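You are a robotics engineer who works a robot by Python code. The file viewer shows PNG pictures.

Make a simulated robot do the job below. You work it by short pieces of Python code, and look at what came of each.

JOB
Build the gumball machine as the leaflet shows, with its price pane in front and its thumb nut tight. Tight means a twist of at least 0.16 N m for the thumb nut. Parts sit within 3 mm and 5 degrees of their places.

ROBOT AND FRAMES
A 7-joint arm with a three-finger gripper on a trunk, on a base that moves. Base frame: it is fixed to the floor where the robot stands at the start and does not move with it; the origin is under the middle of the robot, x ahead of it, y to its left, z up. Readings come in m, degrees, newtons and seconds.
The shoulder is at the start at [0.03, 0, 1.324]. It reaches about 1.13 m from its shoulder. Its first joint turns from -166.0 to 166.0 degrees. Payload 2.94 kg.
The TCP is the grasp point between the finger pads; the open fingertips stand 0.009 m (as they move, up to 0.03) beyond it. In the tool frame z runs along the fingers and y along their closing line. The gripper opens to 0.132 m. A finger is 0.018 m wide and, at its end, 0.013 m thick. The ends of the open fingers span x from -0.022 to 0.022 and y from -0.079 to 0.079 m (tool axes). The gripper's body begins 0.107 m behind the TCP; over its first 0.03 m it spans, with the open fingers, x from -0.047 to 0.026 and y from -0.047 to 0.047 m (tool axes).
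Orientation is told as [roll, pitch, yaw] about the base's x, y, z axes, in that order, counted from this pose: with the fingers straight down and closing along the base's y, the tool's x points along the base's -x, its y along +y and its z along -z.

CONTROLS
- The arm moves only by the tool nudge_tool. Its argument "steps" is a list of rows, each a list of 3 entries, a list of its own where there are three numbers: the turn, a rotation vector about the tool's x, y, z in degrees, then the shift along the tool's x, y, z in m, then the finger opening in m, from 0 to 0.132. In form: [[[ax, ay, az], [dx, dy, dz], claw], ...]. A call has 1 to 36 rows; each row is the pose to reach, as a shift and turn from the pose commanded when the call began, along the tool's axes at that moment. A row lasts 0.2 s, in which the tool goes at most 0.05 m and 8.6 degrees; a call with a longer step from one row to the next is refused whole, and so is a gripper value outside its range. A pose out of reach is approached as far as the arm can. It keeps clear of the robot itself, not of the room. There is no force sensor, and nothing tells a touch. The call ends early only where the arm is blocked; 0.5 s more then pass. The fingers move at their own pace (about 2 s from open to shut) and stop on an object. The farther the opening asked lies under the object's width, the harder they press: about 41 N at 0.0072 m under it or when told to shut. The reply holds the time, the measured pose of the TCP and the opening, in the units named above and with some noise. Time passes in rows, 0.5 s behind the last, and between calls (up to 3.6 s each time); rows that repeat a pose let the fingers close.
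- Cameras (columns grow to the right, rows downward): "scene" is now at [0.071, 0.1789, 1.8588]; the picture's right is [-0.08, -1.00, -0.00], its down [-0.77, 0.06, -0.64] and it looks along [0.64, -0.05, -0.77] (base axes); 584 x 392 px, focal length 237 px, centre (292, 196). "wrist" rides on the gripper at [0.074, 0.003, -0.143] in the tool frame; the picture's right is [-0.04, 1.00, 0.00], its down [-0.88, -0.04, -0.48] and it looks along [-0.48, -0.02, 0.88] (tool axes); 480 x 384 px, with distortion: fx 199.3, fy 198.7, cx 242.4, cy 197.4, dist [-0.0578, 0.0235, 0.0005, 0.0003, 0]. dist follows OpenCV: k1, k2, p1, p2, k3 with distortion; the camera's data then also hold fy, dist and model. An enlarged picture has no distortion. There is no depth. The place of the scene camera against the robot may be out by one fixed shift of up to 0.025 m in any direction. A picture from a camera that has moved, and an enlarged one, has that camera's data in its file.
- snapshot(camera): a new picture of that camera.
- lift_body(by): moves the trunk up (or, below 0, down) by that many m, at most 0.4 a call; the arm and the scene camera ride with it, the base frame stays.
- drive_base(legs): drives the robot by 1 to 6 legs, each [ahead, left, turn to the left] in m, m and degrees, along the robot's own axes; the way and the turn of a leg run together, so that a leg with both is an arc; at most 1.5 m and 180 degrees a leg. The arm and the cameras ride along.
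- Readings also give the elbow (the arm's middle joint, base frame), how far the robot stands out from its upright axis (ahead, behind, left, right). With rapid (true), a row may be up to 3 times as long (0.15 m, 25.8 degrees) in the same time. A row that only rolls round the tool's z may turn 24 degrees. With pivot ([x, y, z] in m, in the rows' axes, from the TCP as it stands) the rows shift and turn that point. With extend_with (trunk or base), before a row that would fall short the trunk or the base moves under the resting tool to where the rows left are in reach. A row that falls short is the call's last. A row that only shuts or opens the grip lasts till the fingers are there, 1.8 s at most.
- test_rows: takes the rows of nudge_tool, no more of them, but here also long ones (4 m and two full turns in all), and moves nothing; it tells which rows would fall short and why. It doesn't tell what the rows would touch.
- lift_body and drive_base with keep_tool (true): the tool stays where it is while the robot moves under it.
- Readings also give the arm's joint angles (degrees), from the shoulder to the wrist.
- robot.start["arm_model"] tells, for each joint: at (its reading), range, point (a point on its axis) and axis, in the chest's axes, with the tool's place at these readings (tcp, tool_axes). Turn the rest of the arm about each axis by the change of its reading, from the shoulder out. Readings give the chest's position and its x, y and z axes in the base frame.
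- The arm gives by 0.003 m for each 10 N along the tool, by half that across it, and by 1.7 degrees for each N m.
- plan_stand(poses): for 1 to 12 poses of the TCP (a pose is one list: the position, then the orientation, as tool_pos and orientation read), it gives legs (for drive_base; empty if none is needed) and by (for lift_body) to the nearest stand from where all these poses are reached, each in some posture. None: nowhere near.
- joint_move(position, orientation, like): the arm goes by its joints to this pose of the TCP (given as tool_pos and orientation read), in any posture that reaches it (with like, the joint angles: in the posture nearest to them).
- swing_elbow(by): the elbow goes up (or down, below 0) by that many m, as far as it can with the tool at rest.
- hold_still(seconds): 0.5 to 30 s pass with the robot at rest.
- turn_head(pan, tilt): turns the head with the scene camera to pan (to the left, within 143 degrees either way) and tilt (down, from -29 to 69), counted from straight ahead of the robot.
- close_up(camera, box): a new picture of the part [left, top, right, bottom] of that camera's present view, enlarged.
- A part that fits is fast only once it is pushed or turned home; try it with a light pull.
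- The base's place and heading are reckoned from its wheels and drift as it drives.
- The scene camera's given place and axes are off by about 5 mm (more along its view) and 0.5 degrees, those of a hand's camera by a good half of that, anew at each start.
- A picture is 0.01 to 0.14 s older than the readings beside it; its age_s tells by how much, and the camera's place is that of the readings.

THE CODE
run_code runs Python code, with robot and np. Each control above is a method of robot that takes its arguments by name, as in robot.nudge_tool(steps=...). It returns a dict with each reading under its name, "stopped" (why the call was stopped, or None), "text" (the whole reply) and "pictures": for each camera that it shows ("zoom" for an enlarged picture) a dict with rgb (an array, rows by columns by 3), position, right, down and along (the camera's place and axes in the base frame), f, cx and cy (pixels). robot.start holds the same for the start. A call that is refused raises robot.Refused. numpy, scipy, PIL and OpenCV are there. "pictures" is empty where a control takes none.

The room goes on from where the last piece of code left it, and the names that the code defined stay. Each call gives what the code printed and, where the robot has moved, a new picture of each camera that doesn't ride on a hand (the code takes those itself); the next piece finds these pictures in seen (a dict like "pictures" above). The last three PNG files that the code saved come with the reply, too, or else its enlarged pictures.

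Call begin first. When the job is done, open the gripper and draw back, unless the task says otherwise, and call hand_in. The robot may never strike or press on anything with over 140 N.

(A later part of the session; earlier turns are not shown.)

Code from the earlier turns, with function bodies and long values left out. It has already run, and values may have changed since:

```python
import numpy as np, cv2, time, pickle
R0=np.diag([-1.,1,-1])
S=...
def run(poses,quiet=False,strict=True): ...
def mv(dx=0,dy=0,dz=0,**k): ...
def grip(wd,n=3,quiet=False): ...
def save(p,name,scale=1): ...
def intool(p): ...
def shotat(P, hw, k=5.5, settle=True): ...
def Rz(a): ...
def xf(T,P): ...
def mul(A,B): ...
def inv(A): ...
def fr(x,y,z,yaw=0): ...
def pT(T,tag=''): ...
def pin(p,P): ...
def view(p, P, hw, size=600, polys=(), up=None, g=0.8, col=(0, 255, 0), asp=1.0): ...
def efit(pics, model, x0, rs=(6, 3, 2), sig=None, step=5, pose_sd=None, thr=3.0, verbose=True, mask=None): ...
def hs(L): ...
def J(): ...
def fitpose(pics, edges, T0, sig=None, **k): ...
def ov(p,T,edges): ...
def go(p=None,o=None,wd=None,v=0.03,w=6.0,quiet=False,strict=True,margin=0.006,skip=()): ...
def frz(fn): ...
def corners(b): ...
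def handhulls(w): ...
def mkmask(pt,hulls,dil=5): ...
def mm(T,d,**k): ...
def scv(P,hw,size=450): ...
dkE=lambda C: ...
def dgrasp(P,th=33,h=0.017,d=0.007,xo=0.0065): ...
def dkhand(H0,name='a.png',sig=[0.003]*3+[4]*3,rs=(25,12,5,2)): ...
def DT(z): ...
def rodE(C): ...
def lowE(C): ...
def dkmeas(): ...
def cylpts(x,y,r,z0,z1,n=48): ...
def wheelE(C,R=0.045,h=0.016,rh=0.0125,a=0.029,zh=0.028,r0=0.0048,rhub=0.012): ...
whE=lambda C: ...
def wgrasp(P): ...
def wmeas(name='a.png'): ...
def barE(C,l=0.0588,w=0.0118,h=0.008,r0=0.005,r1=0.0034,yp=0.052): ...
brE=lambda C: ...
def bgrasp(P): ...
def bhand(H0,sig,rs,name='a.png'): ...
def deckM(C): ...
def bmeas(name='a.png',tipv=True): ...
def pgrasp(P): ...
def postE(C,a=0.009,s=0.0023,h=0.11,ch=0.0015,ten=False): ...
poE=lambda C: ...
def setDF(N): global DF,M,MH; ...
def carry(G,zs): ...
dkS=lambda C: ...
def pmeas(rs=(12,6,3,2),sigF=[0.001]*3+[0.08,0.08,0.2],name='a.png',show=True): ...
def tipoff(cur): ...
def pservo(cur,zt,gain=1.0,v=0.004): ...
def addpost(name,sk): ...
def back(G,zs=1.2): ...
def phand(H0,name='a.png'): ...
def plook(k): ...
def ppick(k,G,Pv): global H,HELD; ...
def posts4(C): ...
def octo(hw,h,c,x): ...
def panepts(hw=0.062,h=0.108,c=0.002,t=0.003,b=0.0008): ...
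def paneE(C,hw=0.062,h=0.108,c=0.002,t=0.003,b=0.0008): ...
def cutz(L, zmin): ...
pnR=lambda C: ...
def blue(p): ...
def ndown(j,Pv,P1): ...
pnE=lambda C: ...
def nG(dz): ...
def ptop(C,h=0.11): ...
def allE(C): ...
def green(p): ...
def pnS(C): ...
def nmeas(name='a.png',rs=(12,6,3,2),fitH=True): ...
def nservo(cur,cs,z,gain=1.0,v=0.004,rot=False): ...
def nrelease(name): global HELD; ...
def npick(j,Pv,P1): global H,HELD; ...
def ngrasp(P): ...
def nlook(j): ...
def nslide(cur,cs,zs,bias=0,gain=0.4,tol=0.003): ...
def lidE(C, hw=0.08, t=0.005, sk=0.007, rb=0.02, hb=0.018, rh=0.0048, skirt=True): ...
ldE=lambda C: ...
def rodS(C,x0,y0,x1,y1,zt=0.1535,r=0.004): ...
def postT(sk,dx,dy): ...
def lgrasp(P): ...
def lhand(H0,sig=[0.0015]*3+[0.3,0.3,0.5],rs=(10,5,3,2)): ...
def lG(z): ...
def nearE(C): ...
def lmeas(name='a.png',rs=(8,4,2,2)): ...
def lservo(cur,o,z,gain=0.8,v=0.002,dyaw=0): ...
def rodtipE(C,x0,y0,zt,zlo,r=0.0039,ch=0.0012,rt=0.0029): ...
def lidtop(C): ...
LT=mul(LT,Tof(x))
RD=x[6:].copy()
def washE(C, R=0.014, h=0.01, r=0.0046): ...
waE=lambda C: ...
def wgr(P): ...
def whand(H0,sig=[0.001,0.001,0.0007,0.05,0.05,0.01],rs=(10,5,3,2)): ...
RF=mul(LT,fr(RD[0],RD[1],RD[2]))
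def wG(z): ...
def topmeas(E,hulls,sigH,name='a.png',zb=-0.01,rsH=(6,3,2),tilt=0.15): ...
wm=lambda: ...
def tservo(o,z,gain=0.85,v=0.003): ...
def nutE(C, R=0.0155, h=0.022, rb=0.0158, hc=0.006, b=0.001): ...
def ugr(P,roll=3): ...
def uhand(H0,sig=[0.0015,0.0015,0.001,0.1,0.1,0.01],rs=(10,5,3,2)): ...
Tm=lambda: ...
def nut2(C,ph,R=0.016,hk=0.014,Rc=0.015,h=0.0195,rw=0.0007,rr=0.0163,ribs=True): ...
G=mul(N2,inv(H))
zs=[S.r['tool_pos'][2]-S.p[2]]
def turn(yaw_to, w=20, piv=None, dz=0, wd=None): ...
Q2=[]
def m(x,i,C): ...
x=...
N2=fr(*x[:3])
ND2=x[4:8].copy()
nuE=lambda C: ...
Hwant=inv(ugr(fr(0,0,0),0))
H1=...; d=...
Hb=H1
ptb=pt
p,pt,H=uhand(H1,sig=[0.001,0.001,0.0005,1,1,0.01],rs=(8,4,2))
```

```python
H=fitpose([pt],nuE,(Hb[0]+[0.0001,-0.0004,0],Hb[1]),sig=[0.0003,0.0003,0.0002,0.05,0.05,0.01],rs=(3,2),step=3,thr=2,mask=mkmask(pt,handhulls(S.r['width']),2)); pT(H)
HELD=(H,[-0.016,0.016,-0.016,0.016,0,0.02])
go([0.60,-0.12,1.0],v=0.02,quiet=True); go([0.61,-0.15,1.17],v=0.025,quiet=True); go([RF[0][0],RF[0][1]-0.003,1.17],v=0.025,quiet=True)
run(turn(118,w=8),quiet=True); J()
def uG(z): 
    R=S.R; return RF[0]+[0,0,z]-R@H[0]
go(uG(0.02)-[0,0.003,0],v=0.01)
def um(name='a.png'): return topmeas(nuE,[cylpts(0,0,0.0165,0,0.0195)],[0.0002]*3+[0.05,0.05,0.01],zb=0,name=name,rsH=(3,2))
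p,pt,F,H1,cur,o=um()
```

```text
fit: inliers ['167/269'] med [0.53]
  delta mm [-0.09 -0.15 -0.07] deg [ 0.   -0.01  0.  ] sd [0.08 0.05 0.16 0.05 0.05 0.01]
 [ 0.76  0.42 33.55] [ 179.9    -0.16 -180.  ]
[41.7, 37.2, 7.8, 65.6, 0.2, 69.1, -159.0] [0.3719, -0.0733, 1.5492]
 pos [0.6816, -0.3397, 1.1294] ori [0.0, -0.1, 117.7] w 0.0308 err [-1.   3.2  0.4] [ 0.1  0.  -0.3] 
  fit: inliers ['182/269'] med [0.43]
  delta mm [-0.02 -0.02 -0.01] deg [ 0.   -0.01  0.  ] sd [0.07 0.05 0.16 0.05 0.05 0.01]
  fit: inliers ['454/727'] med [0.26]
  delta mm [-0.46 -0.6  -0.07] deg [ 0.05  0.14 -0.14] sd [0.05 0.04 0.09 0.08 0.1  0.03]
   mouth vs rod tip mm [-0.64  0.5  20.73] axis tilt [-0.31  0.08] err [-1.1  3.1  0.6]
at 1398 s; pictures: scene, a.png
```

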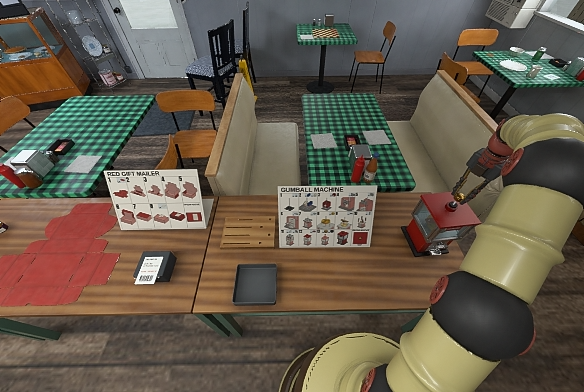

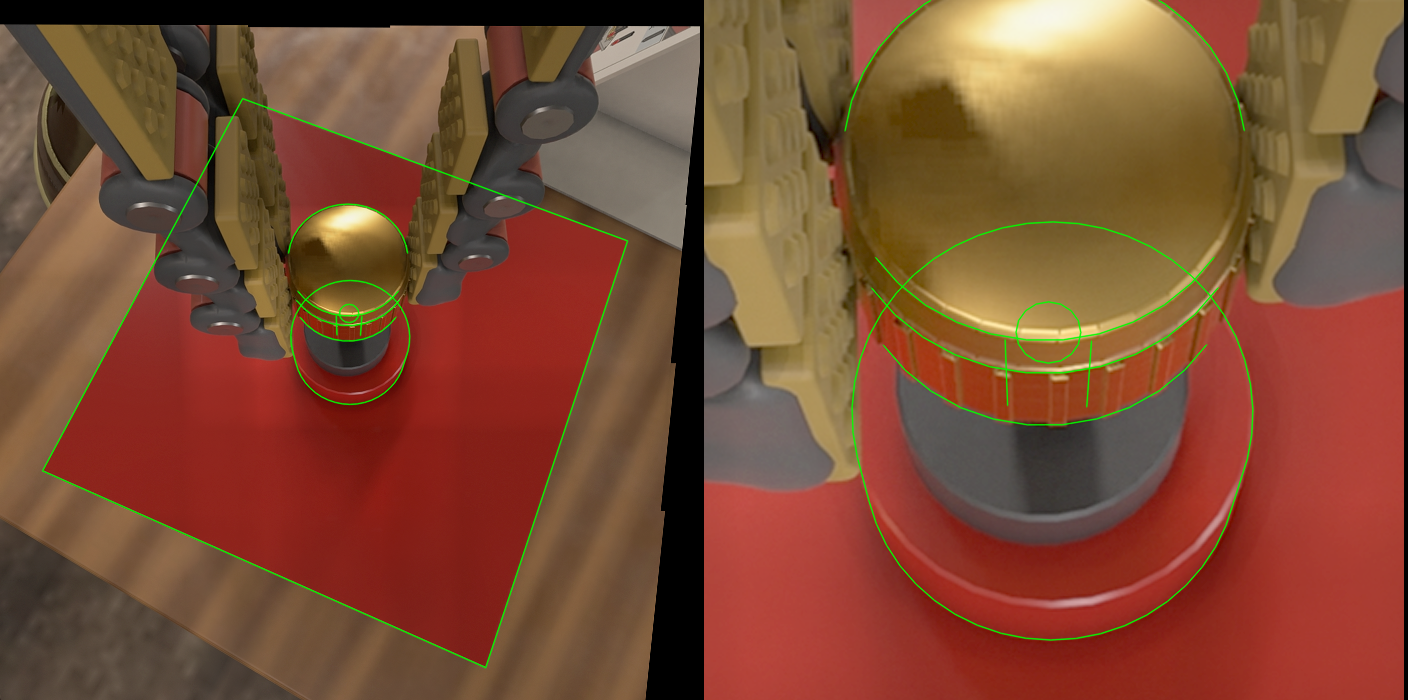

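```python
tservo(o,6,gain=0.8,v=0.004); p,pt,F,H1,cur,o=um()
tservo(o,2.5,gain=0.7,v=0.002); p,pt,F,H1,cur,o=um()
if np.abs(o[:2]).max()>0.5: tservo(o,2.0,gain=0.6,v=0.002); p,pt,F,H1,cur,o=um()
zc0=S.p[2]-o[2]/1000; LOG=[]
for i in range(5):
    mm(LT,[-o[0]*0.4,-o[1]*0.4,-1.5],v=0.001,quiet=True); p,pt,F,H1,cur,o=um()
    LOG.append(((S.p[2]-zc0)*1000,o[2])); print('>>> commanded %.2f measured %.2f'%LOG[-1])
    if LOG[-1][1]-LOG[-1][0]>1.8: break
```

```text
fit: inliers ['191/269'] med [0.38]
  delta mm [-0.02 -0.03 -0.01] deg [ 0. -0.  0.] sd [0.07 0.05 0.16 0.05 0.05 0.01]
  fit: inliers ['501/764'] med [0.22]
  delta mm [-0.47 -0.55  0.28] deg [-0.05  0.11 -0.16] sd [0.04 0.02 0.08 0.08 0.09 0.02]
   mouth vs rod tip mm [0.64 0.06 5.88] axis tilt [-0.28 -0.01] err [0.3 3.5 1.2]
  fit: inliers ['181/269'] med [0.43]
  delta mm [-0.   -0.    0.01] deg [-0. -0.  0.] sd [0.07 0.05 0.16 0.05 0.05 0.01]
  fit: inliers ['424/772'] med [0.25]
  delta mm [-0.41 -0.56 -0.41] deg [ 0.06  0.13 -0.17] sd [0.04 0.04 0.07 0.07 0.09 0.03]
   mouth vs rod tip mm [0.21 0.51 3.02] axis tilt [-0.26  0.12] err [0.2 3.7 0.4]
  fit: inliers ['184/269'] med [0.44]
  delta mm [-0.   -0.01  0.01] deg [-0.   -0.01  0.  ] sd [0.07 0.05 0.16 0.05 0.05 0.01]
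  fit: inliers ['424/774'] med [0.28]
  delta mm [-0.61 -0.59 -0.72] deg [ 0.06  0.14 -0.17] sd [0.04 0.04 0.08 0.07 0.1  0.03]
   mouth vs rod tip mm [-0.04  0.12  2.31] axis tilt [-0.28  0.11] err [-0.   4.1  1. ]
  fit: inliers ['185/269'] med [0.42]
  delta mm [-0.02 -0.02 -0.02] deg [-0.   -0.01  0.  ] sd [0.07 0.05 0.16 0.05 0.05 0.01]
  fit: inliers ['455/776'] med [0.23]
  delta mm [-1.94 -0.2  -0.66] deg [ 0.01  0.19 -0.11] sd [0.05 0.03 0.08 0.07 0.09 0.03]
   mouth vs rod tip mm [ 0.23 -0.05  1.  ] axis tilt [-0.28  0.07] err [-1.3  3.6  1.2]
>>> commanded 0.81 measured 1.00
  fit: inliers ['181/269'] med [0.4]
  delta mm [ 0.   -0.01 -0.  ] deg [-0.   -0.01  0.  ] sd [0.07 0.05 0.16 0.05 0.05 0.01]
  fit: inliers ['417/779'] med [0.29]
  delta mm [-0.34 -0.72 -1.14] deg [ 0.01  0.12 -0.15] sd [0.04 0.03 0.07 0.07 0.09 0.03]
   mouth vs rod tip mm [-0.33 -0.31 -0.08] axis tilt [-0.37  0.1 ] err [0.1 2.6 0.7]
>>> commanded -0.70 measured -0.08
  fit: inliers ['187/269'] med [0.42]
  delta mm [0.02 0.01 0.02] deg [-0.   -0.01  0.  ] sd [0.07 0.05 0.16 0.05 0.05 0.01]
  fit: inliers ['509/785'] med [0.18]
  delta mm [-0.21 -0.23 -0.85] deg [-0.    0.17 -0.17] sd [0.04 0.03 0.07 0.07 0.08 0.02]
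   mouth vs rod tip mm [-0.08 -0.42 -1.93] axis tilt [-0.35  0.07] err [0.1 4.  1. ]
>>> commanded -2.19 measured -1.93
  fit: inliers ['188/269'] med [0.37]
  delta mm [ 0.   -0.01  0.01] deg [-0.   -0.01  0.  ] sd [0.07 0.05 0.16 0.05 0.05 0.01]
  fit: inliers ['558/790'] med [0.16]
  delta mm [-0.69 -0.55 -0.37] deg [ 0.03  0.14 -0.14] sd [0.04 0.02 0.07 0.07 0.08 0.02]
   mouth vs rod tip mm [ 0.   -0.03 -3.69] axis tilt [-0.33  0.08] err [-0.2  3.3  1.2]
>>> commanded -3.69 measured -3.69
  fit: inliers ['184/269'] med [0.41]
  delta mm [-0.02 -0.02 -0.06] deg [-0. -0.  0.] sd [0.07 0.05 0.16 0.05 0.05 0.01]
  fit: inliers ['541/794'] med [0.16]
  delta mm [-0.19 -0.18  0.15] deg [ 0.02  0.14 -0.15] sd [0.04 0.02 0.06 0.06 0.08 0.02]
   mouth vs rod tip mm [ 0.39 -0.62 -6.03] axis tilt [-0.44  0.06] err [-0.1  2.9  0.8]
>>> commanded -5.19 measured -6.03
at 1410 s; pictures: scene, a.png
```

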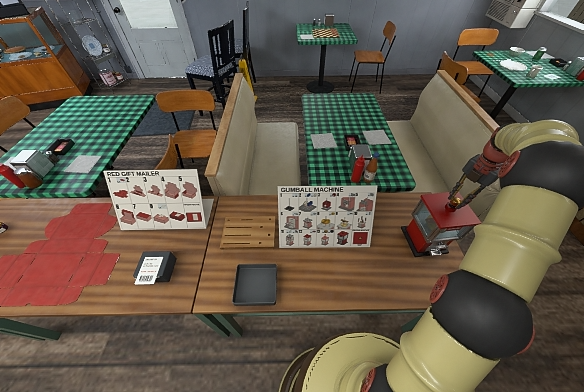

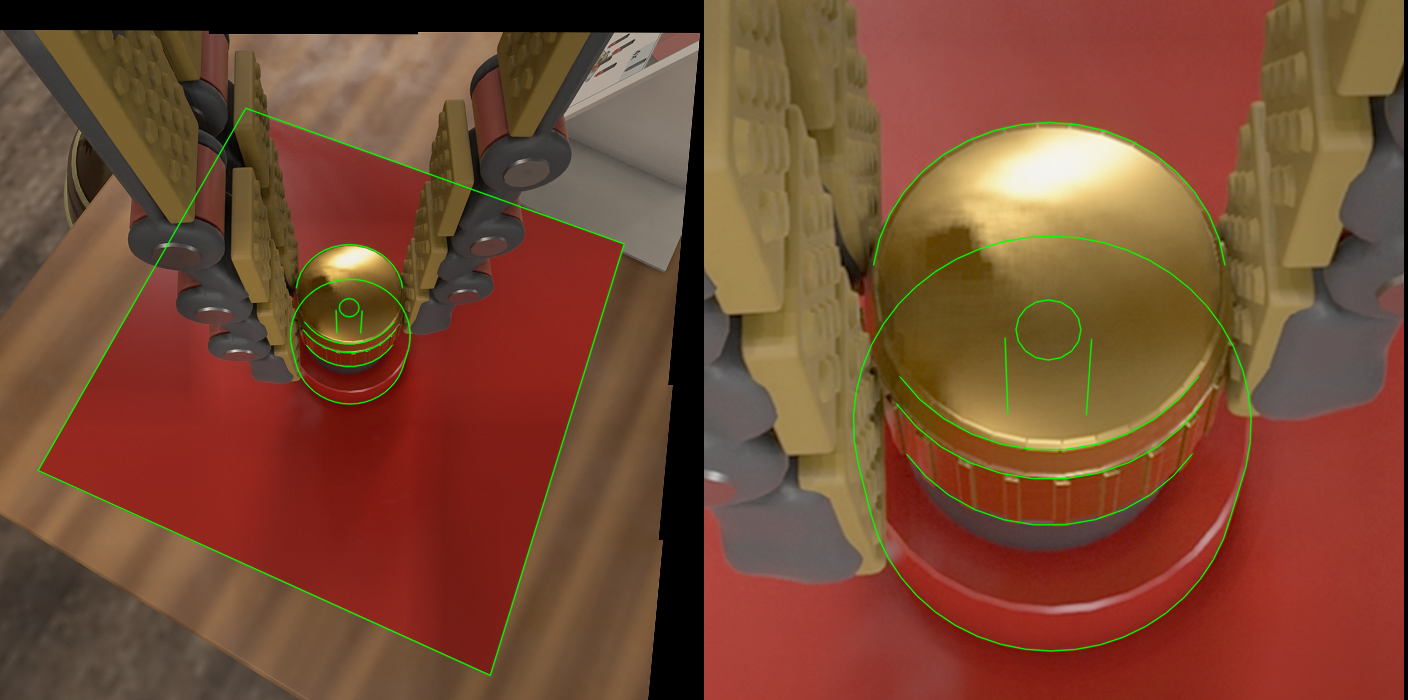

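```python
for i in range(5):
    mm(LT,[-o[0]*0.5,-o[1]*0.5,-1.3],v=0.001,quiet=True); p,pt,F,H1,cur,o=um()
    LOG.append(((S.p[2]-zc0)*1000,o[2])); print('>>> commanded %.2f measured %.2f'%LOG[-1])
    if LOG[-1][1]-LOG[-1][0]>1.5: break
```

```text
fit: inliers ['184/269'] med [0.42]
  delta mm [-0.02 -0.02 -0.05] deg [-0. -0.  0.] sd [0.07 0.05 0.16 0.05 0.05 0.01]
  fit: inliers ['471/794'] med [0.21]
  delta mm [-0.22 -0.16  0.15] deg [ 0.03  0.16 -0.14] sd [0.04 0.03 0.07 0.07 0.08 0.03]
   mouth vs rod tip mm [ 0.4  -0.62 -6.06] axis tilt [-0.48  0.1 ] err [0.1 2.6 2.1]
>>> commanded -6.49 measured -6.06
  fit: inliers ['179/269'] med [0.38]
  delta mm [-0.03 -0.01 -0.05] deg [-0.   -0.01  0.  ] sd [0.07 0.05 0.16 0.05 0.05 0.01]
  fit: inliers ['498/794'] med [0.17]
  delta mm [-0.98 -0.31  0.32] deg [ 0.02  0.16 -0.07] sd [0.04 0.03 0.06 0.07 0.08 0.03]
   mouth vs rod tip mm [ 0.41 -0.63 -6.06] axis tilt [-0.55  0.21] err [0.3 2.3 3.4]
>>> commanded -7.79 measured -6.06
at 1414 s; pictures: scene, a.png
```

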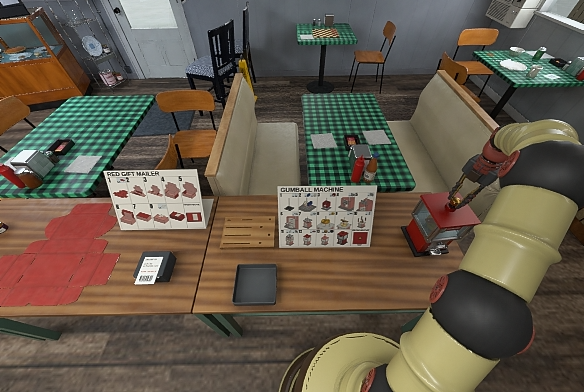

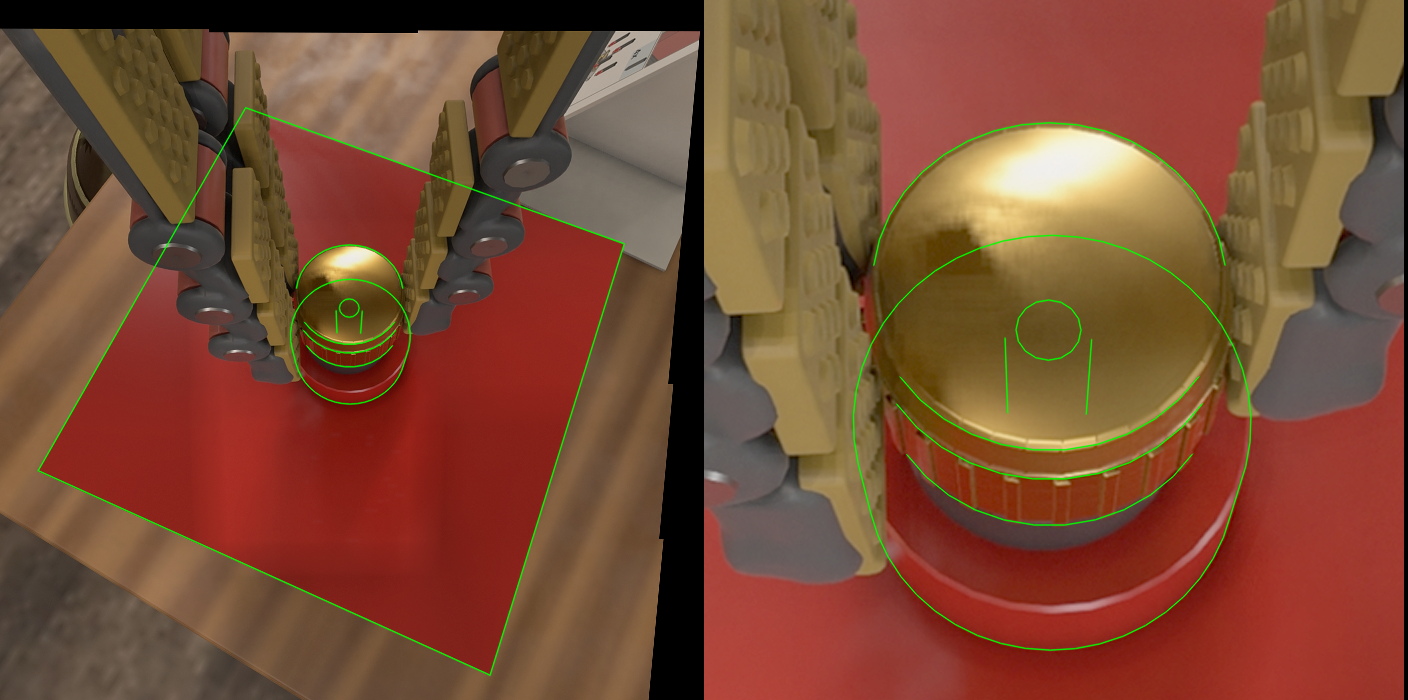

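```python
def yawof(R): return np.degrees(np.arctan2(-R[1,0],-R[0,0]))
TOT=0; NL=[(0,o[2])]
def nturn(d_,dz=None,w=10):
    global TOT
    piv=S.p+S.R@H[0]; run(turn(-d_,w=w,piv=piv,dz=-1.25e-3*d_/360 if dz is None else dz),quiet=True); TOT+=d_
for i in range(4):
    nturn(80 if i<3 else 75); p,pt,F,H1,cur,o=um(); Lw=mul(p['T'],F)
    NL.append((TOT,o[2])); print('>>> turned',TOT,'z %.2f'%o[2],'cmd %.2f'%((S.p[2]-zc0)*1000),'j7',S.r['joint angles'][6]); pT(Lw,'   lid')
    if o[2]<-9.5: break
```

```text
fit: inliers ['178/269'] med [0.35]
  delta mm [0.08 0.02 0.02] deg [ 0. -0.  0.] sd [0.07 0.05 0.16 0.05 0.05 0.01]
  fit: inliers ['553/793'] med [0.11]
  delta mm [-0.42  0.16 -0.27] deg [ 0.03 -0.22 -0.05] sd [0.02 0.04 0.07 0.08 0.07 0.02]
   mouth vs rod tip mm [ 0.01 -0.68 -6.  ] axis tilt [0.12 0.45] err [-0.2  2.6  3.4]
>>> turned 80 z -6.00 cmd -8.07 j7 -78.7
   lid [ 682.76 -340.53 1035.55] [ 0.04 -0.26  2.67]
  fit: inliers ['200/269'] med [0.41]
  delta mm [0.16 0.03 0.03] deg [ 0. -0.  0.] sd [0.07 0.05 0.16 0.05 0.05 0.01]
  fit: inliers ['536/795'] med [0.15]
  delta mm [ 0.03 -0.82 -0.93] deg [-0.05 -0.04 -0.04] sd [0.03 0.03 0.06 0.06 0.07 0.02]
   mouth vs rod tip mm [-0.16  0.22 -6.5 ] axis tilt [0.28 0.17] err [0.2 2.2 2.5]
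>>> turned 160 z -6.50 cmd -8.35 j7 1.2
   lid [ 683.25 -341.48 1034.9 ] [-0.03 -0.08  2.67]
  fit: inliers ['195/268'] med [0.31]
  delta mm [ 0.21  0.06 -0.02] deg [-0.    0.01 -0.  ] sd [0.07 0.05 0.16 0.05 0.05 0.01]
  fit: inliers ['483/797'] med [0.3]
  delta mm [-0.02 -1.79 -0.85] deg [0.1  0.08 0.12] sd [0.04 0.03 0.07 0.08 0.09 0.03]
   mouth vs rod tip mm [ 0.41  0.92 -6.72] axis tilt [ 0.14 -0.13] err [1.  2.  2.4]
>>> turned 240 z -6.72 cmd -8.63 j7 80.8
   lid [ 683.25 -342.46 1034.98] [0.11 0.04 2.83]
  fit: inliers ['199/269'] med [0.43]
  delta mm [0.17 0.08 0.06] deg [-0. -0.  0.] sd [0.07 0.05 0.16 0.05 0.05 0.01]
  fit: inliers ['400/797'] med [0.31]
  delta mm [ 0.26 -1.06 -0.11] deg [ 0.03  0.31 -0.01] sd [0.03 0.05 0.09 0.1  0.07 0.02]
   mouth vs rod tip mm [ 0.45 -0.18 -6.91] axis tilt [-0.73 -0.03] err [1.5 1.9 3.4]
>>> turned 315 z -6.91 cmd -8.89 j7 155.9
   lid [ 683.49 -341.72 1035.72] [0.04 0.27 2.7 ]
at 1429 s; pictures: scene, a.png
```

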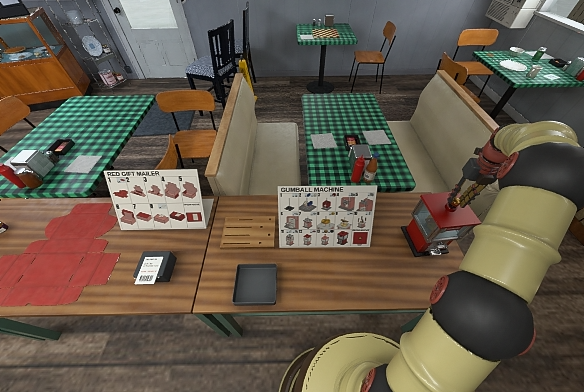

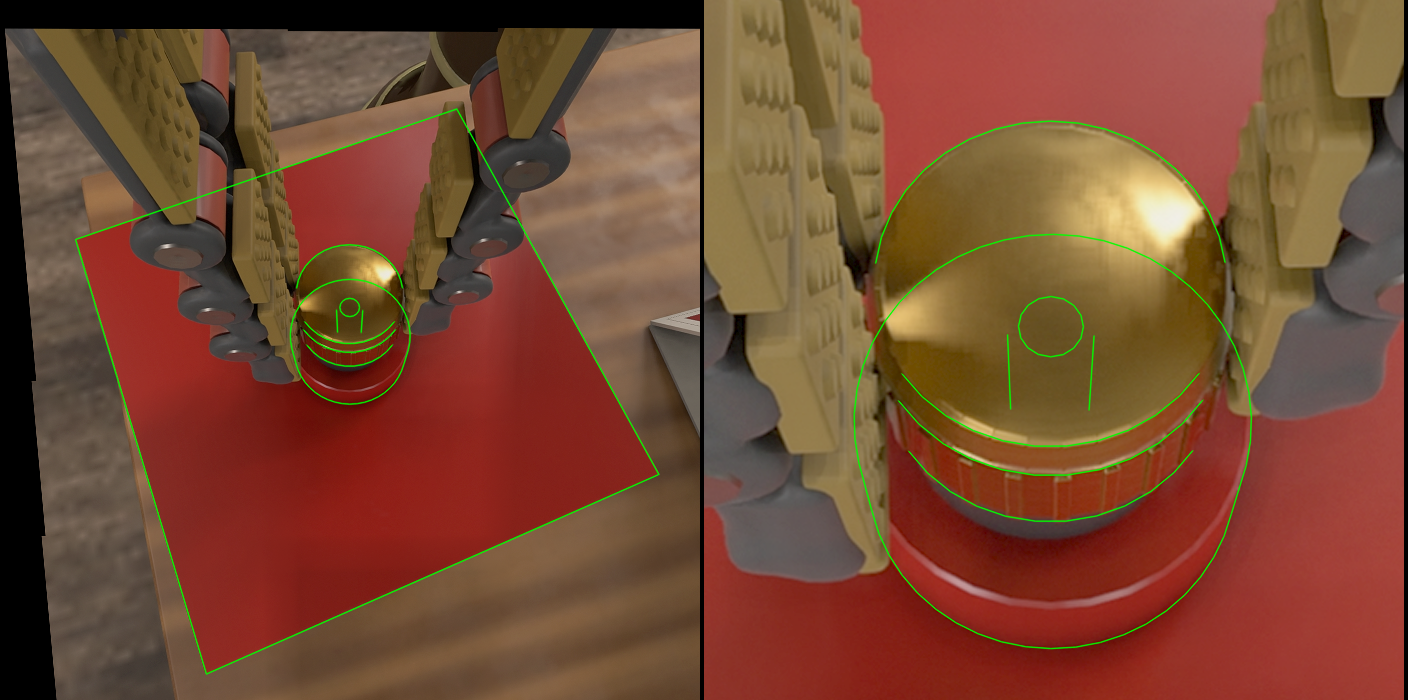

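```python
def unwrap(pt,Hn,half=48):
    C=xf(inv(Hn),pt['position']); a0=180.
    th=np.radians(a0+np.arange(-half,half+.01,0.25)); zz=np.arange(0.0150,-0.0005,-0.0002)
    P=np.stack([0.0161*np.cos(th)[None]+0*zz[:,None],0.0161*np.sin(th)[None]+0*zz[:,None],zz[:,None]+0*th[None]],-1).reshape(-1,3)
    uv=pin(pt,xf(Hn,P)).reshape(len(zz),len(th),2).astype(np.float32)
    return cv2.remap(pt['rgb'],uv[...,0],uv[...,1],cv2.INTER_CUBIC),np.degrees(th),zz
def ribphase(pt,Hn):
    U,th,zz=unwrap(pt,Hn,45); g=U[...,1].astype(float); k=(zz>0.002)&(zz<0.0145)
    gx=np.abs(cv2.Sobel(cv2.GaussianBlur(g,(0,0),1.0),cv2.CV_64F,1,0))[k]; prof=np.minimum(gx,np.percentile(gx,97)).mean(0); prof=(prof-prof.mean())*np.hanning(len(prof))**0.5
    c=np.sum(prof*np.exp(1j*np.radians(th)*24)); return (np.degrees(np.angle(c))/24)%15,abs(c)/np.abs(prof).sum(),U
HN0=(np.array([0.0002,0.0005,0.0335]),H[1])
def nutmeas(name='a.png',free=False):
    global H
    p,pt,F,H1,cur,o=topmeas(nuE,[cylpts(0,0,0.0165,0,0.0195)],([0.001,0.001,0.0007] if free else [0.0003,0.0003,0.0003])+[0.05,0.05,0.01],zb=0,name=None,rsH=(10,5,3,2) if free else (5,3,2))
    ph,q,U=ribphase(pt,H1); hy=yawof(F[1].T)      # hand yaw relative to the lid
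    Lw=mul(p['T'],F); ly=np.degrees(np.arctan2(Lw[1][1,0],Lw[1][0,0]))
    r=dict(p=p,pt=pt,F=F,H=H1,o=o,ph=ph,q=q,U=U,hy=hy,ly=ly,cy=yawof(S.R),Lw=Lw,hz=xf(inv(mul(F,fr(*RD[:3]))),[0,0,0])[2]*1000)
    print('>>> TOT %d  nut z %.2f hand z %.2f  rib %.2f (q %.2f)  hand-lid yaw %.2f  cmd yaw %.2f  lid yaw %.2f at %s w %.4f'%(TOT,o[2],r['hz'],ph,q,hy,r['cy'],ly,np.round(Lw[0][:2]*1000,1),S.r['width']))
    if name: save(hs([view(pt,xf(H1,[0,0,0.003]),0.03,600,polys=ov(pt,H1,nuE),g=0.7)['im'],cv2.resize(U,None,fx=2,fy=2)]),name)
    return r
import io,contextlib
def quiet(f,*a,**k):
    b=io.StringIO()
    with contextlib.redirect_stdout(b): r=f(*a,**k)
    for l in b.getvalue().splitlines():
        if l.startswith('>>>') or l.startswith('!!') or 'mouth' in l: print(l)
    return r
r0=quiet(nutmeas)
def regrip(wd,back=315):
    global H,HELD
    HELD=None
    piv=S.p+S.R@H[0]
    grip(0.044,4,quiet=True); run(turn(back,w=18,piv=piv),quiet=True)
    for it in range(3):
        r=quiet(nutmeas,free=True); d=r['H'][0]-HN0[0]; print('   nut offset in tool mm',np.round(d*1000,2))
        if (np.abs(d[:2]).max()<0.0006 and abs(d[2])<0.001) or it==2: break
        go(S.p+S.R@(d*0.75),v=0.002,margin=-1,quiet=True); H=(r['H'][0]-d*0.75,H[1])
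    assert np.abs(d[:2]).max()<0.0015
    H=r['H']; grip(0.036,2,quiet=True); grip(wd,5,quiet=True); r=quiet(nutmeas); H=r['H']; return r
mm(LT,[0,0,2.0],v=0.001,quiet=True)
r1=regrip(0.029)
```

```text
Traceback (most recent call last):
  File "code224", line 24, in quiet
    with contextlib.redirect_stdout(b): r=f(*a,**k)
                                          ~^^^^^^^^
  File "code224", line 14, in nutmeas
    p,pt,F,H1,cur,o=topmeas(nuE,[cylpts(0,0,0.0165,0,0.0195)],([0.001,0.001,0.0007] if free else [0.0003,0.0003,0.0003])+[0.05,0.05,0.01],zb=0,name=None,rsH=(10,5,3,2) if free else (5,3,2))
                    ~~~~~~~^^^^^^^^^^^^^^^^^^^^^^^^^^^^^^^^^^^^^^^^^^^^^^^^^^^^^^^^^^^^^^^^^^^^^^^^^^^^^^^^^^^^^^^^^^^^^^^^^^^^^^^^^^^^^^^^^^^^^^^^^^^^^^^^^^^^^^^^^^^^^^^^^^^^^^^^^^^^^^^^^^
  File "code205", line 7, in topmeas
    p=shotat(xf(LT,corners([-0.08,0.08,-0.08,0.08,0,0.03])),0.006,k=5.75); pt=intool(p); F0=mul(inv(p['T']),LT)
  File "code24", line 13, in shotat
    return fix(mosaic((l,t_,r_,b),k))
               ~~~~~~^^^^^^^^^^^^^^^
AssertionError
at 1431 s; pictures: scene, 4108_zoom.png, 4109_zoom.png, 4110_zoom.png
```

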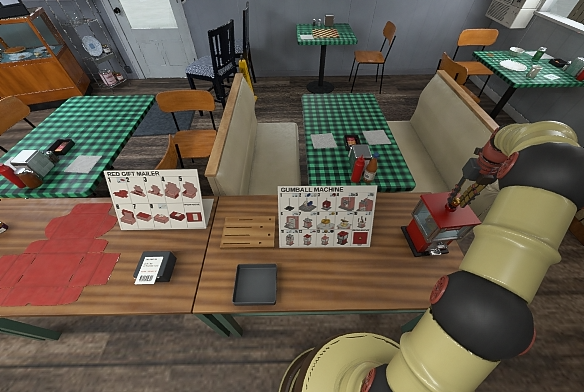

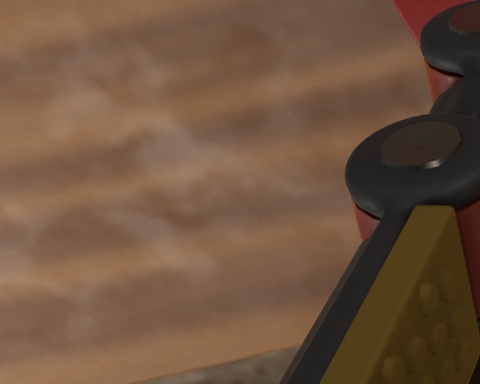

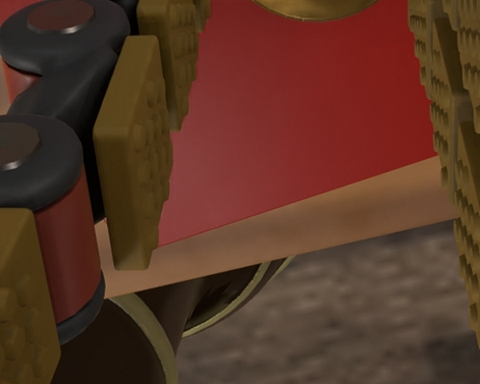

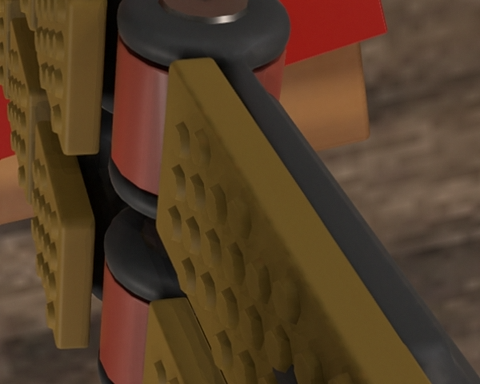

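```python
if '_shotat0' not in globals(): _shotat0=shotat
def shotat(*a,**k):
    for i in range(4):
        try: return _shotat0(*a,**k)
        except AssertionError: print('>>> tiles disagree, retry')
    raise RuntimeError('no steady picture')
r0=quiet(nutmeas)
def regrip(wd,back=315):
    global H,HELD
    HELD=None
    piv=S.p+S.R@H[0]
    grip(0.044,4,quiet=True); run(turn(back,w=18,piv=piv),quiet=True)
    for it in range(3):
        r=quiet(nutmeas,free=True); d=r['H'][0]-HN0[0]; print('   nut offset in tool mm',np.round(d*1000,2))
        if (np.abs(d[:2]).max()<0.0006 and abs(d[2])<0.001) or it==2: break
        go(S.p+S.R@(d*0.75),v=0.002,margin=-1,quiet=True); H=(r['H'][0]-d*0.75,H[1])
    assert np.abs(d[:2]).max()<0.0015
    H=r['H']; grip(0.036,2,quiet=True); grip(wd,5,quiet=True); r=quiet(nutmeas); H=r['H']; return r
mm(LT,[0,0,2.0],v=0.001,quiet=True)
r1=regrip(0.029)
```

```text
mouth vs rod tip mm [ 0.41 -0.16 -6.88] axis tilt [-0.77 -0.07] err [1.5 1.9 3.4]
>>> TOT 315  nut z -6.88 hand z 26.61  rib 0.25 (q 0.56)  hand-lid yaw 160.28  cmd yaw 163.00  lid yaw 2.72 at [ 683.5 -341.7] w 0.0308
   mouth vs rod tip mm [ 0.1   0.2  -8.33] axis tilt [-0.54 -0.03] err [-1.6  3.5  0.6]
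>>> TOT 315  nut z -8.33 hand z 26.52  rib 0.65 (q 0.52)  hand-lid yaw 115.28  cmd yaw 118.00  lid yaw 2.63 at [ 682.4 -341.3] w 0.0439
   nut offset in tool mm [ 1.57 -0.6   1.35]
   mouth vs rod tip mm [ 0.1  -0.26 -9.15] axis tilt [-0.59 -0.11] err [-1.9  3.8  0.5]
>>> TOT 315  nut z -9.15 hand z 25.65  rib 0.87 (q 0.52)  hand-lid yaw 115.26  cmd yaw 118.00  lid yaw 2.59 at [ 682.5 -341.2] w 0.0439
   nut offset in tool mm [ 0.72 -0.08  1.3 ]
   mouth vs rod tip mm [ 0.05 -0.09 -9.67] axis tilt [-0.57 -0.11] err [-2.   3.7  0.5]
>>> TOT 315  nut z -9.67 hand z 24.18  rib 1.05 (q 0.51)  hand-lid yaw 115.25  cmd yaw 118.00  lid yaw 2.62 at [ 682.3 -341.2] w 0.0439
   nut offset in tool mm [-0.15 -0.44  0.35]
   mouth vs rod tip mm [-0.03 -0.03 -9.82] axis tilt [-0.51 -0.22] err [-1.8  3.5  0.4]
>>> TOT 315  nut z -9.82 hand z 23.88  rib 1.15 (q 0.52)  hand-lid yaw 115.25  cmd yaw 118.00  lid yaw 2.64 at [ 682.5 -341.3] w 0.0309
at 1447 s; pictures: scene, a.png
```

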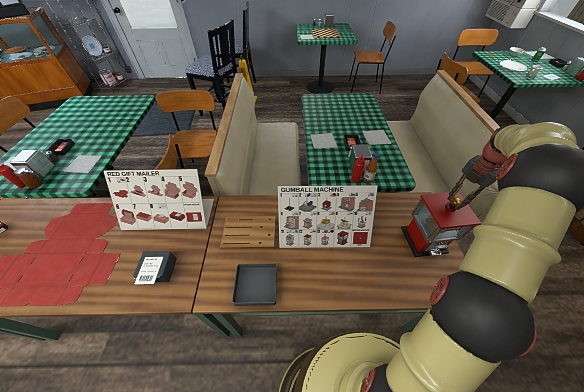

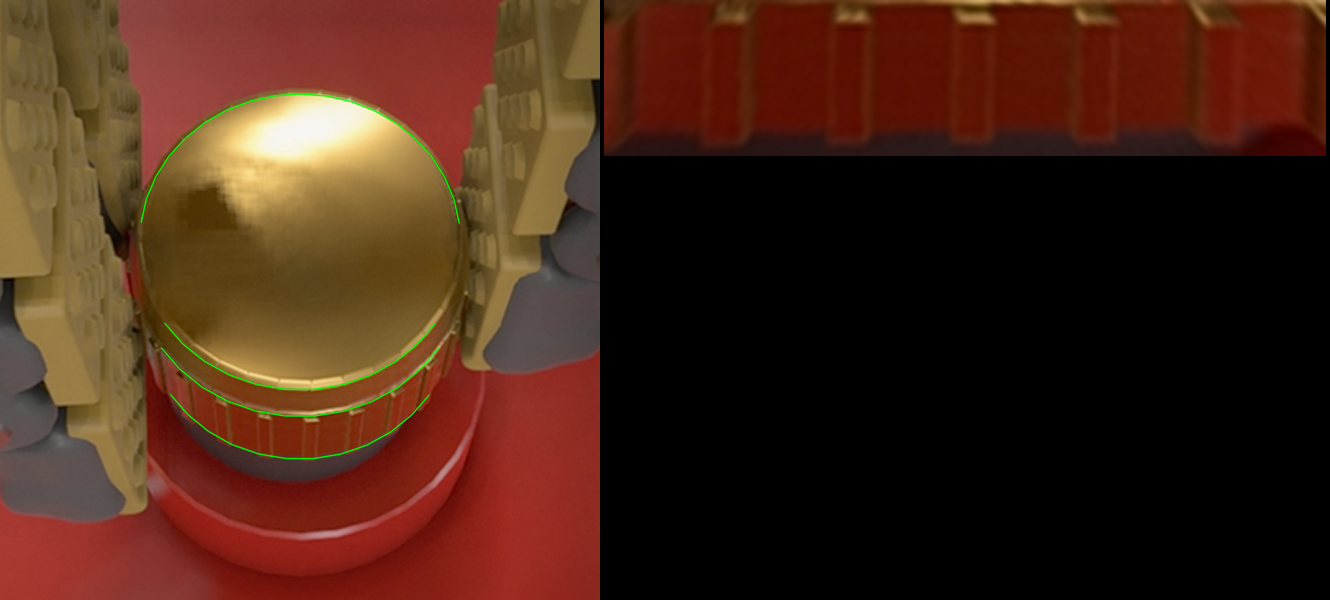

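```python
def nutz(): return -6.0-1.25*(TOT-45)/360
def nutmeas(name='a.png',free=False):
    p=shotat(xf(LT,corners([-0.08,0.08,-0.08,0.08,0,0.03])),0.006,k=5.75); pt=intool(p); F0=mul(inv(p['T']),LT)
    F=fitpose([pt],lambda C: lidtop(C)[:2],F0,sig=[0.001]*3+[0.15,0.15,0.5],rs=(14,7,3,2),thr=2,mask=mkmask(pt,handhulls(S.r['width'])+[xf(H,cylpts(0,0,0.0175,-0.003,0.022))],4))
    R_=mul(F,fr(*RD[:3])); H0=(xf(R_,[0,0,max(nutz(),-13)/1000]),H[1])
    H1=fitpose([pt],nuE,H0,sig=[0.0005,0.0005,0.00005,0.05,0.05,0.01],rs=(7,4,2),step=3,thr=2,mask=mkmask(pt,handhulls(S.r['width']),2))
    o=xf(inv(R_),H1[0])*1000
    ph,q,U=ribphase(pt,H1); hy=yawof(F[1].T)
    Lw=mul(p['T'],F); ly=np.degrees(np.arctan2(Lw[1][1,0],Lw[1][0,0]))
    r=dict(p=p,pt=pt,F=F,H=H1,o=o,ph=ph,q=q,U=U,hy=hy,ly=ly,cy=yawof(S.R),Lw=Lw,hz=xf(inv(R_),[0,0,0])[2]*1000)
    print('>>> TOT %d nut %s hand z %.2f (cmd %.2f) rib %.2f (q %.2f) cmd-hand yaw %.2f lid yaw %.2f at %s w %.4f j7 %.0f'%(TOT,np.round(o,2),r['hz'],(S.p[2]-RF[0][2])*1000,ph,q,(r['cy']-hy+180)%360-180,ly,np.round(Lw[0][:2]*1000,1),S.r['width'],S.r['joint angles'][6]))
    if name: save(hs([view(pt,xf(H1,[0,0,0.003]),0.03,600,polys=ov(pt,H1,nuE),g=0.7)['im'],cv2.resize(U,None,fx=2,fy=2)]),name)
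    return r
HN0=(np.array([0.0002,0.0005,0.0325]),H[1])
r=quiet(nutmeas); H=r['H']; print(H[0])
def stroke(steps):
    r0=quiet(nutmeas,name=None); rs=[r0]
    for d_ in steps:
        nturn(d_); r=quiet(nutmeas); rs.append(r)
        slip=(r['ph']-rs[-2]['ph']+7.5)%15-7.5
        if abs(slip)>1.5 or abs(r['ly']-r0['ly'])>1.0: print('slip or machine turned',slip,r['ly']-r0['ly']); break
    return rs
rs=stroke([105,105,105])
```

```text
>>> TOT 315 nut [ 0.39 -0.64 -6.95] hand z 23.75 (cmd 23.24) rib 1.11 (q 0.50) cmd-hand yaw 2.76 lid yaw 2.65 at [ 682.5 -341.6] w 0.0309 j7 -159
[0.0007 0.0002 0.0307]
>>> TOT 315 nut [ 0.38 -0.64 -6.95] hand z 23.75 (cmd 23.24) rib 1.08 (q 0.51) cmd-hand yaw 2.76 lid yaw 2.65 at [ 682.5 -341.6] w 0.0309 j7 -159
>>> TOT 420 nut [-0.47 -0.23 -7.3 ] hand z 23.70 (cmd 22.87) rib 0.92 (q 0.48) cmd-hand yaw 3.07 lid yaw 2.61 at [ 683.1 -341. ] w 0.0309 j7 -53
>>> TOT 525 nut [ 0.22  0.9  -7.67] hand z 23.52 (cmd 22.51) rib 2.38 (q 0.48) cmd-hand yaw 2.87 lid yaw 2.81 at [ 684.  -342.3] w 0.0309 j7 51
>>> TOT 630 nut [ 0.42 -0.17 -8.04] hand z 23.44 (cmd 22.14) rib 2.31 (q 0.54) cmd-hand yaw 2.97 lid yaw 2.68 at [ 682.6 -342.1] w 0.0309 j7 156
at 1459 s; pictures: scene, a.png
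```

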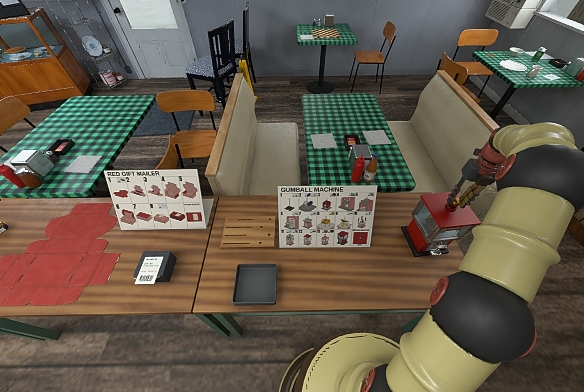

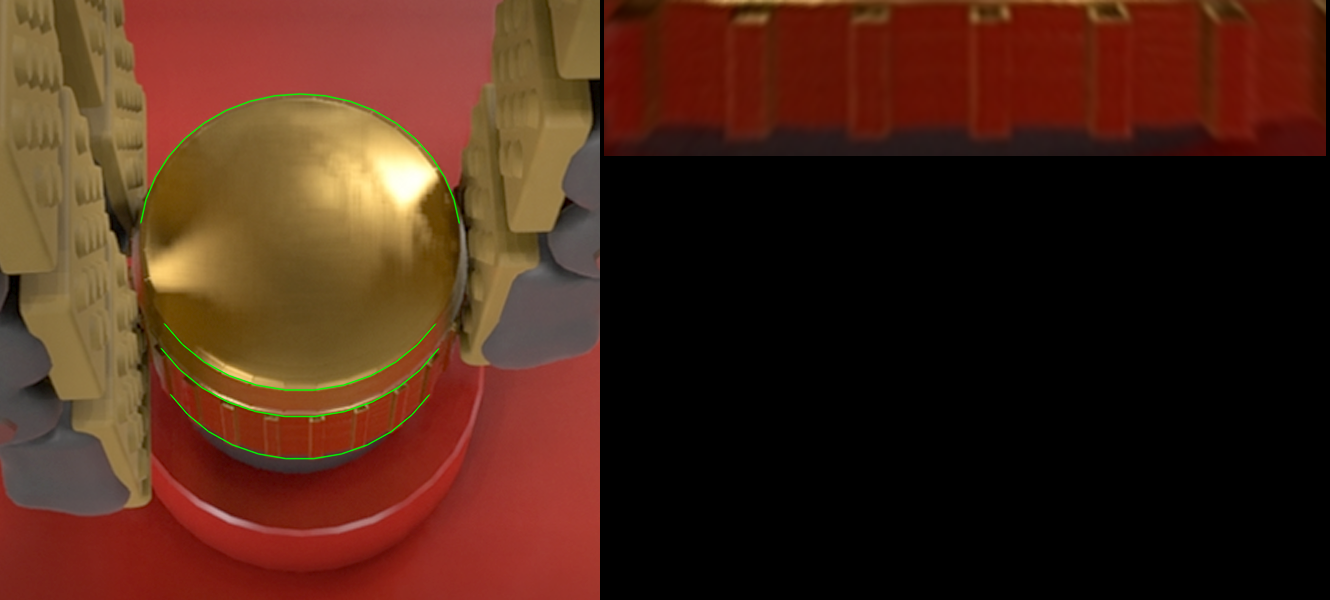

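```python
def regrip(wd,back=315):
    global H,HELD
    HELD=None
    piv=S.p+S.R@H[0]
    grip(0.044,4,quiet=True)
    if back: run(turn(back,w=18,piv=piv),quiet=True)
    for it in range(3):
        r=quiet(nutmeas); d=r['H'][0]-HN0[0]; print('   nut offset in tool mm',np.round(d*1000,2)); H=r['H']
        if (np.abs(d[:2]).max()<0.0007 and abs(d[2])<0.0012) or it==2: break
        go(S.p+S.R@(d*0.7),v=0.002,margin=-1,quiet=True); H=(r['H'][0]-d*0.7,H[1])
    assert np.abs(d[:2]).max()<0.0015
    grip(0.036,2,quiet=True); grip(wd,5,quiet=True); r=quiet(nutmeas); H=r['H']; return r
def gapview(name='b.png'):
    t=scv(RF[0]+[0,0,-0.008],0.05,700); t=t['im'] if isinstance(t,dict) else t
    if name: save(t,name)
    return t
H=rs[-1]['H']
r=regrip(0.029)
rs=stroke([105,105,105]); H=rs[-1]['H']
gapview()
```

```text
>>> TOT 630 nut [ 0.36 -0.64 -8.03] hand z 23.36 (cmd 22.14) rib 2.79 (q 0.50) cmd-hand yaw 2.69 lid yaw 2.64 at [ 682.6 -341. ] w 0.0438 j7 -159
   nut offset in tool mm [ 0.52  0.92 -1.11]
>>> TOT 630 nut [ 0.32 -0.92 -8.04] hand z 24.66 (cmd 22.92) rib 2.80 (q 0.50) cmd-hand yaw 2.69 lid yaw 2.62 at [ 683.3 -341.6] w 0.0438 j7 -159
   nut offset in tool mm [0.4  0.39 0.19]
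>>> TOT 630 nut [ 0.26 -0.85 -8.05] hand z 24.53 (cmd 22.92) rib 2.82 (q 0.50) cmd-hand yaw 2.68 lid yaw 2.60 at [ 682.6 -341.9] w 0.0307 j7 -159
>>> TOT 630 nut [ 0.25 -0.85 -8.05] hand z 24.54 (cmd 22.92) rib 2.86 (q 0.51) cmd-hand yaw 2.69 lid yaw 2.56 at [ 682.7 -341.9] w 0.0307 j7 -159
>>> TOT 735 nut [-0.42 -0.24 -8.4 ] hand z 24.07 (cmd 22.56) rib 3.05 (q 0.48) cmd-hand yaw 2.73 lid yaw 2.70 at [ 682.9 -340.7] w 0.0307 j7 -54
>>> TOT 840 nut [ 0.12  0.82 -8.77] hand z 23.67 (cmd 22.19) rib 3.66 (q 0.49) cmd-hand yaw 2.69 lid yaw 2.84 at [ 683.8 -341.6] w 0.0311 j7 51
>>> TOT 945 nut [ 0.47 -0.11 -9.13] hand z 23.27 (cmd 21.83) rib 2.06 (q 0.52) cmd-hand yaw 2.85 lid yaw 2.74 at [ 683.5 -341.9] w 0.0311 j7 156
slip or machine turned -1.6043177857309994 0.1755417766721994
at 1484 s; pictures: scene, a.png, b.png
```

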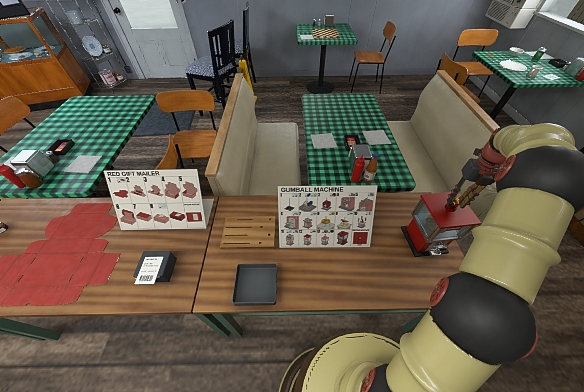

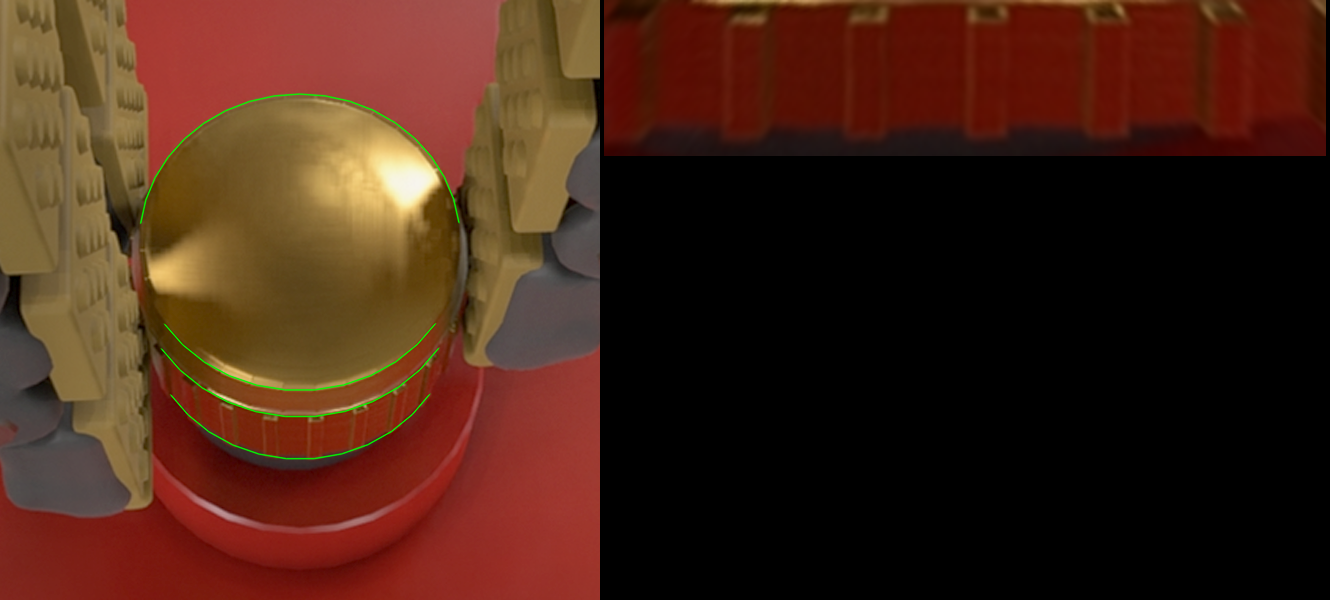

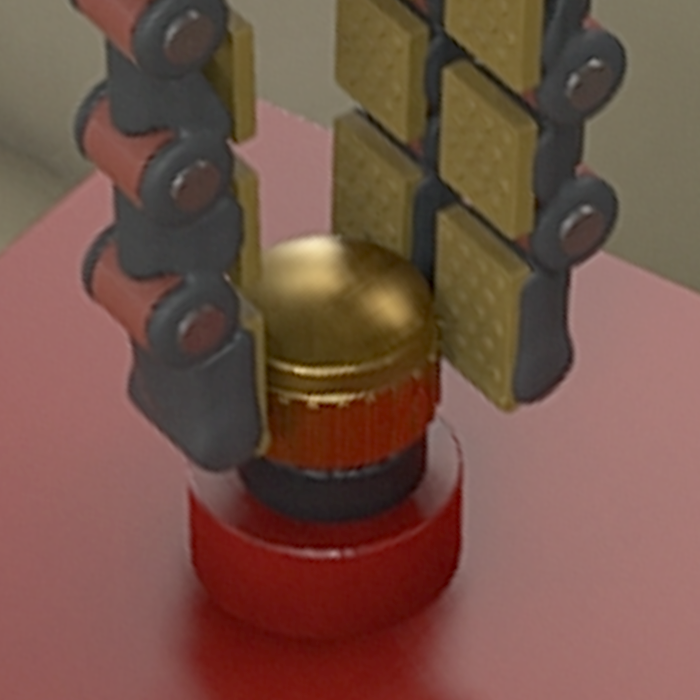

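```python
def stroke(steps,tol=3.0):
    r0=quiet(nutmeas,name=None); rs=[r0]; stroke.halt=False
    for d_ in steps:
        nturn(d_); r=quiet(nutmeas); rs.append(r)
        slip=(r['ph']-rs[-2]['ph']+7.5)%15-7.5
        if abs(slip)>tol or abs(r['ly']-r0['ly'])>1.0: print('slip or machine turned',slip,r['ly']-r0['ly']); stroke.halt=True; break
    return rs
r=regrip(0.029)
rs=stroke([97,112,106]); H=rs[-1]['H']
if not stroke.halt:
    r=regrip(0.029)
    rs=stroke([52,53,52,53,52,53]); H=rs[-1]['H']
gapview()
```

```text
>>> TOT 945 nut [ 0.37 -0.92 -9.13] hand z 22.85 (cmd 21.83) rib 2.66 (q 0.50) cmd-hand yaw 2.59 lid yaw 2.62 at [ 682.5 -341.9] w 0.0437 j7 -159
   nut offset in tool mm [ 0.23  0.59 -0.53]
>>> tiles disagree, retry
>>> TOT 945 nut [ 0.38 -0.67 -9.13] hand z 22.54 (cmd 21.83) rib 2.86 (q 0.48) cmd-hand yaw 2.61 lid yaw 2.57 at [ 683.  -341.6] w 0.0312 j7 -159
>>> tiles disagree, retry
>>> TOT 945 nut [ 0.39 -0.64 -9.13] hand z 22.58 (cmd 21.83) rib 2.68 (q 0.49) cmd-hand yaw 2.60 lid yaw 2.56 at [ 683.  -341.7] w 0.0312 j7 -159
>>> TOT 1042 nut [-0.17 -0.57 -9.46] hand z 22.51 (cmd 21.49) rib 3.32 (q 0.52) cmd-hand yaw 2.60 lid yaw 2.70 at [ 683.  -340.3] w 0.0312 j7 -62
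>>> TOT 1154 nut [ 0.18  0.75 -9.86] hand z 22.36 (cmd 21.10) rib 4.27 (q 0.49) cmd-hand yaw 2.98 lid yaw 2.83 at [ 683.2 -341.5] w 0.0312 j7 50
>>> TOT 1260 nut [  0.52  -0.12 -10.22] hand z 22.13 (cmd 20.73) rib 3.98 (q 0.51) cmd-hand yaw 2.77 lid yaw 2.64 at [ 683.2 -342. ] w 0.0312 j7 156
>>> TOT 1260 nut [  0.31  -0.79 -10.22] hand z 21.82 (cmd 20.73) rib 4.51 (q 0.50) cmd-hand yaw 2.85 lid yaw 2.70 at [ 682.8 -341.8] w 0.0436 j7 -159
   nut offset in tool mm [ 0.32  0.44 -0.46]
>>> TOT 1260 nut [  0.38  -0.69 -10.22] hand z 21.56 (cmd 20.73) rib 4.84 (q 0.49) cmd-hand yaw 2.82 lid yaw 2.69 at [ 682.7 -341.8] w 0.0306 j7 -159
>>> TOT 1260 nut [  0.38  -0.68 -10.22] hand z 21.56 (cmd 20.73) rib 4.83 (q 0.50) cmd-hand yaw 2.81 lid yaw 2.69 at [ 682.7 -341.7] w 0.0306 j7 -159
>>> TOT 1312 nut [  0.17  -0.86 -10.4 ] hand z 21.60 (cmd 20.55) rib 6.01 (q 0.54) cmd-hand yaw 2.79 lid yaw 2.63 at [ 682.5 -342. ] w 0.0306 j7 -107
>>> TOT 1365 nut [ -0.35  -0.1  -10.59] hand z 21.21 (cmd 20.37) rib 5.55 (q 0.48) cmd-hand yaw 2.78 lid yaw 2.64 at [ 683.2 -341. ] w 0.0306 j7 -54
>>> TOT 1417 nut [ -0.2    0.35 -10.77] hand z 21.00 (cmd 20.19) rib 5.17 (q 0.50) cmd-hand yaw 2.98 lid yaw 2.74 at [ 683.6 -340.5] w 0.0306 j7 -2
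>>> TOT 1470 nut [  0.19   0.85 -10.96] hand z 20.90 (cmd 20.00) rib 5.96 (q 0.50) cmd-hand yaw 2.67 lid yaw 2.92 at [ 683.7 -341.9] w 0.0306 j7 51
>>> TOT 1522 nut [  0.49   0.79 -11.13] hand z 20.78 (cmd 19.82) rib 6.28 (q 0.49) cmd-hand yaw 2.96 lid yaw 2.79 at [ 684.1 -342.5] w 0.0306 j7 103
>>> TOT 1575 nut [  0.52  -0.19 -11.32] hand z 20.54 (cmd 19.64) rib 4.82 (q 0.51) cmd-hand yaw 2.88 lid yaw 2.64 at [ 683.1 -342. ] w 0.0306 j7 156
at 1548 s; pictures: scene, a.png, b.png
```

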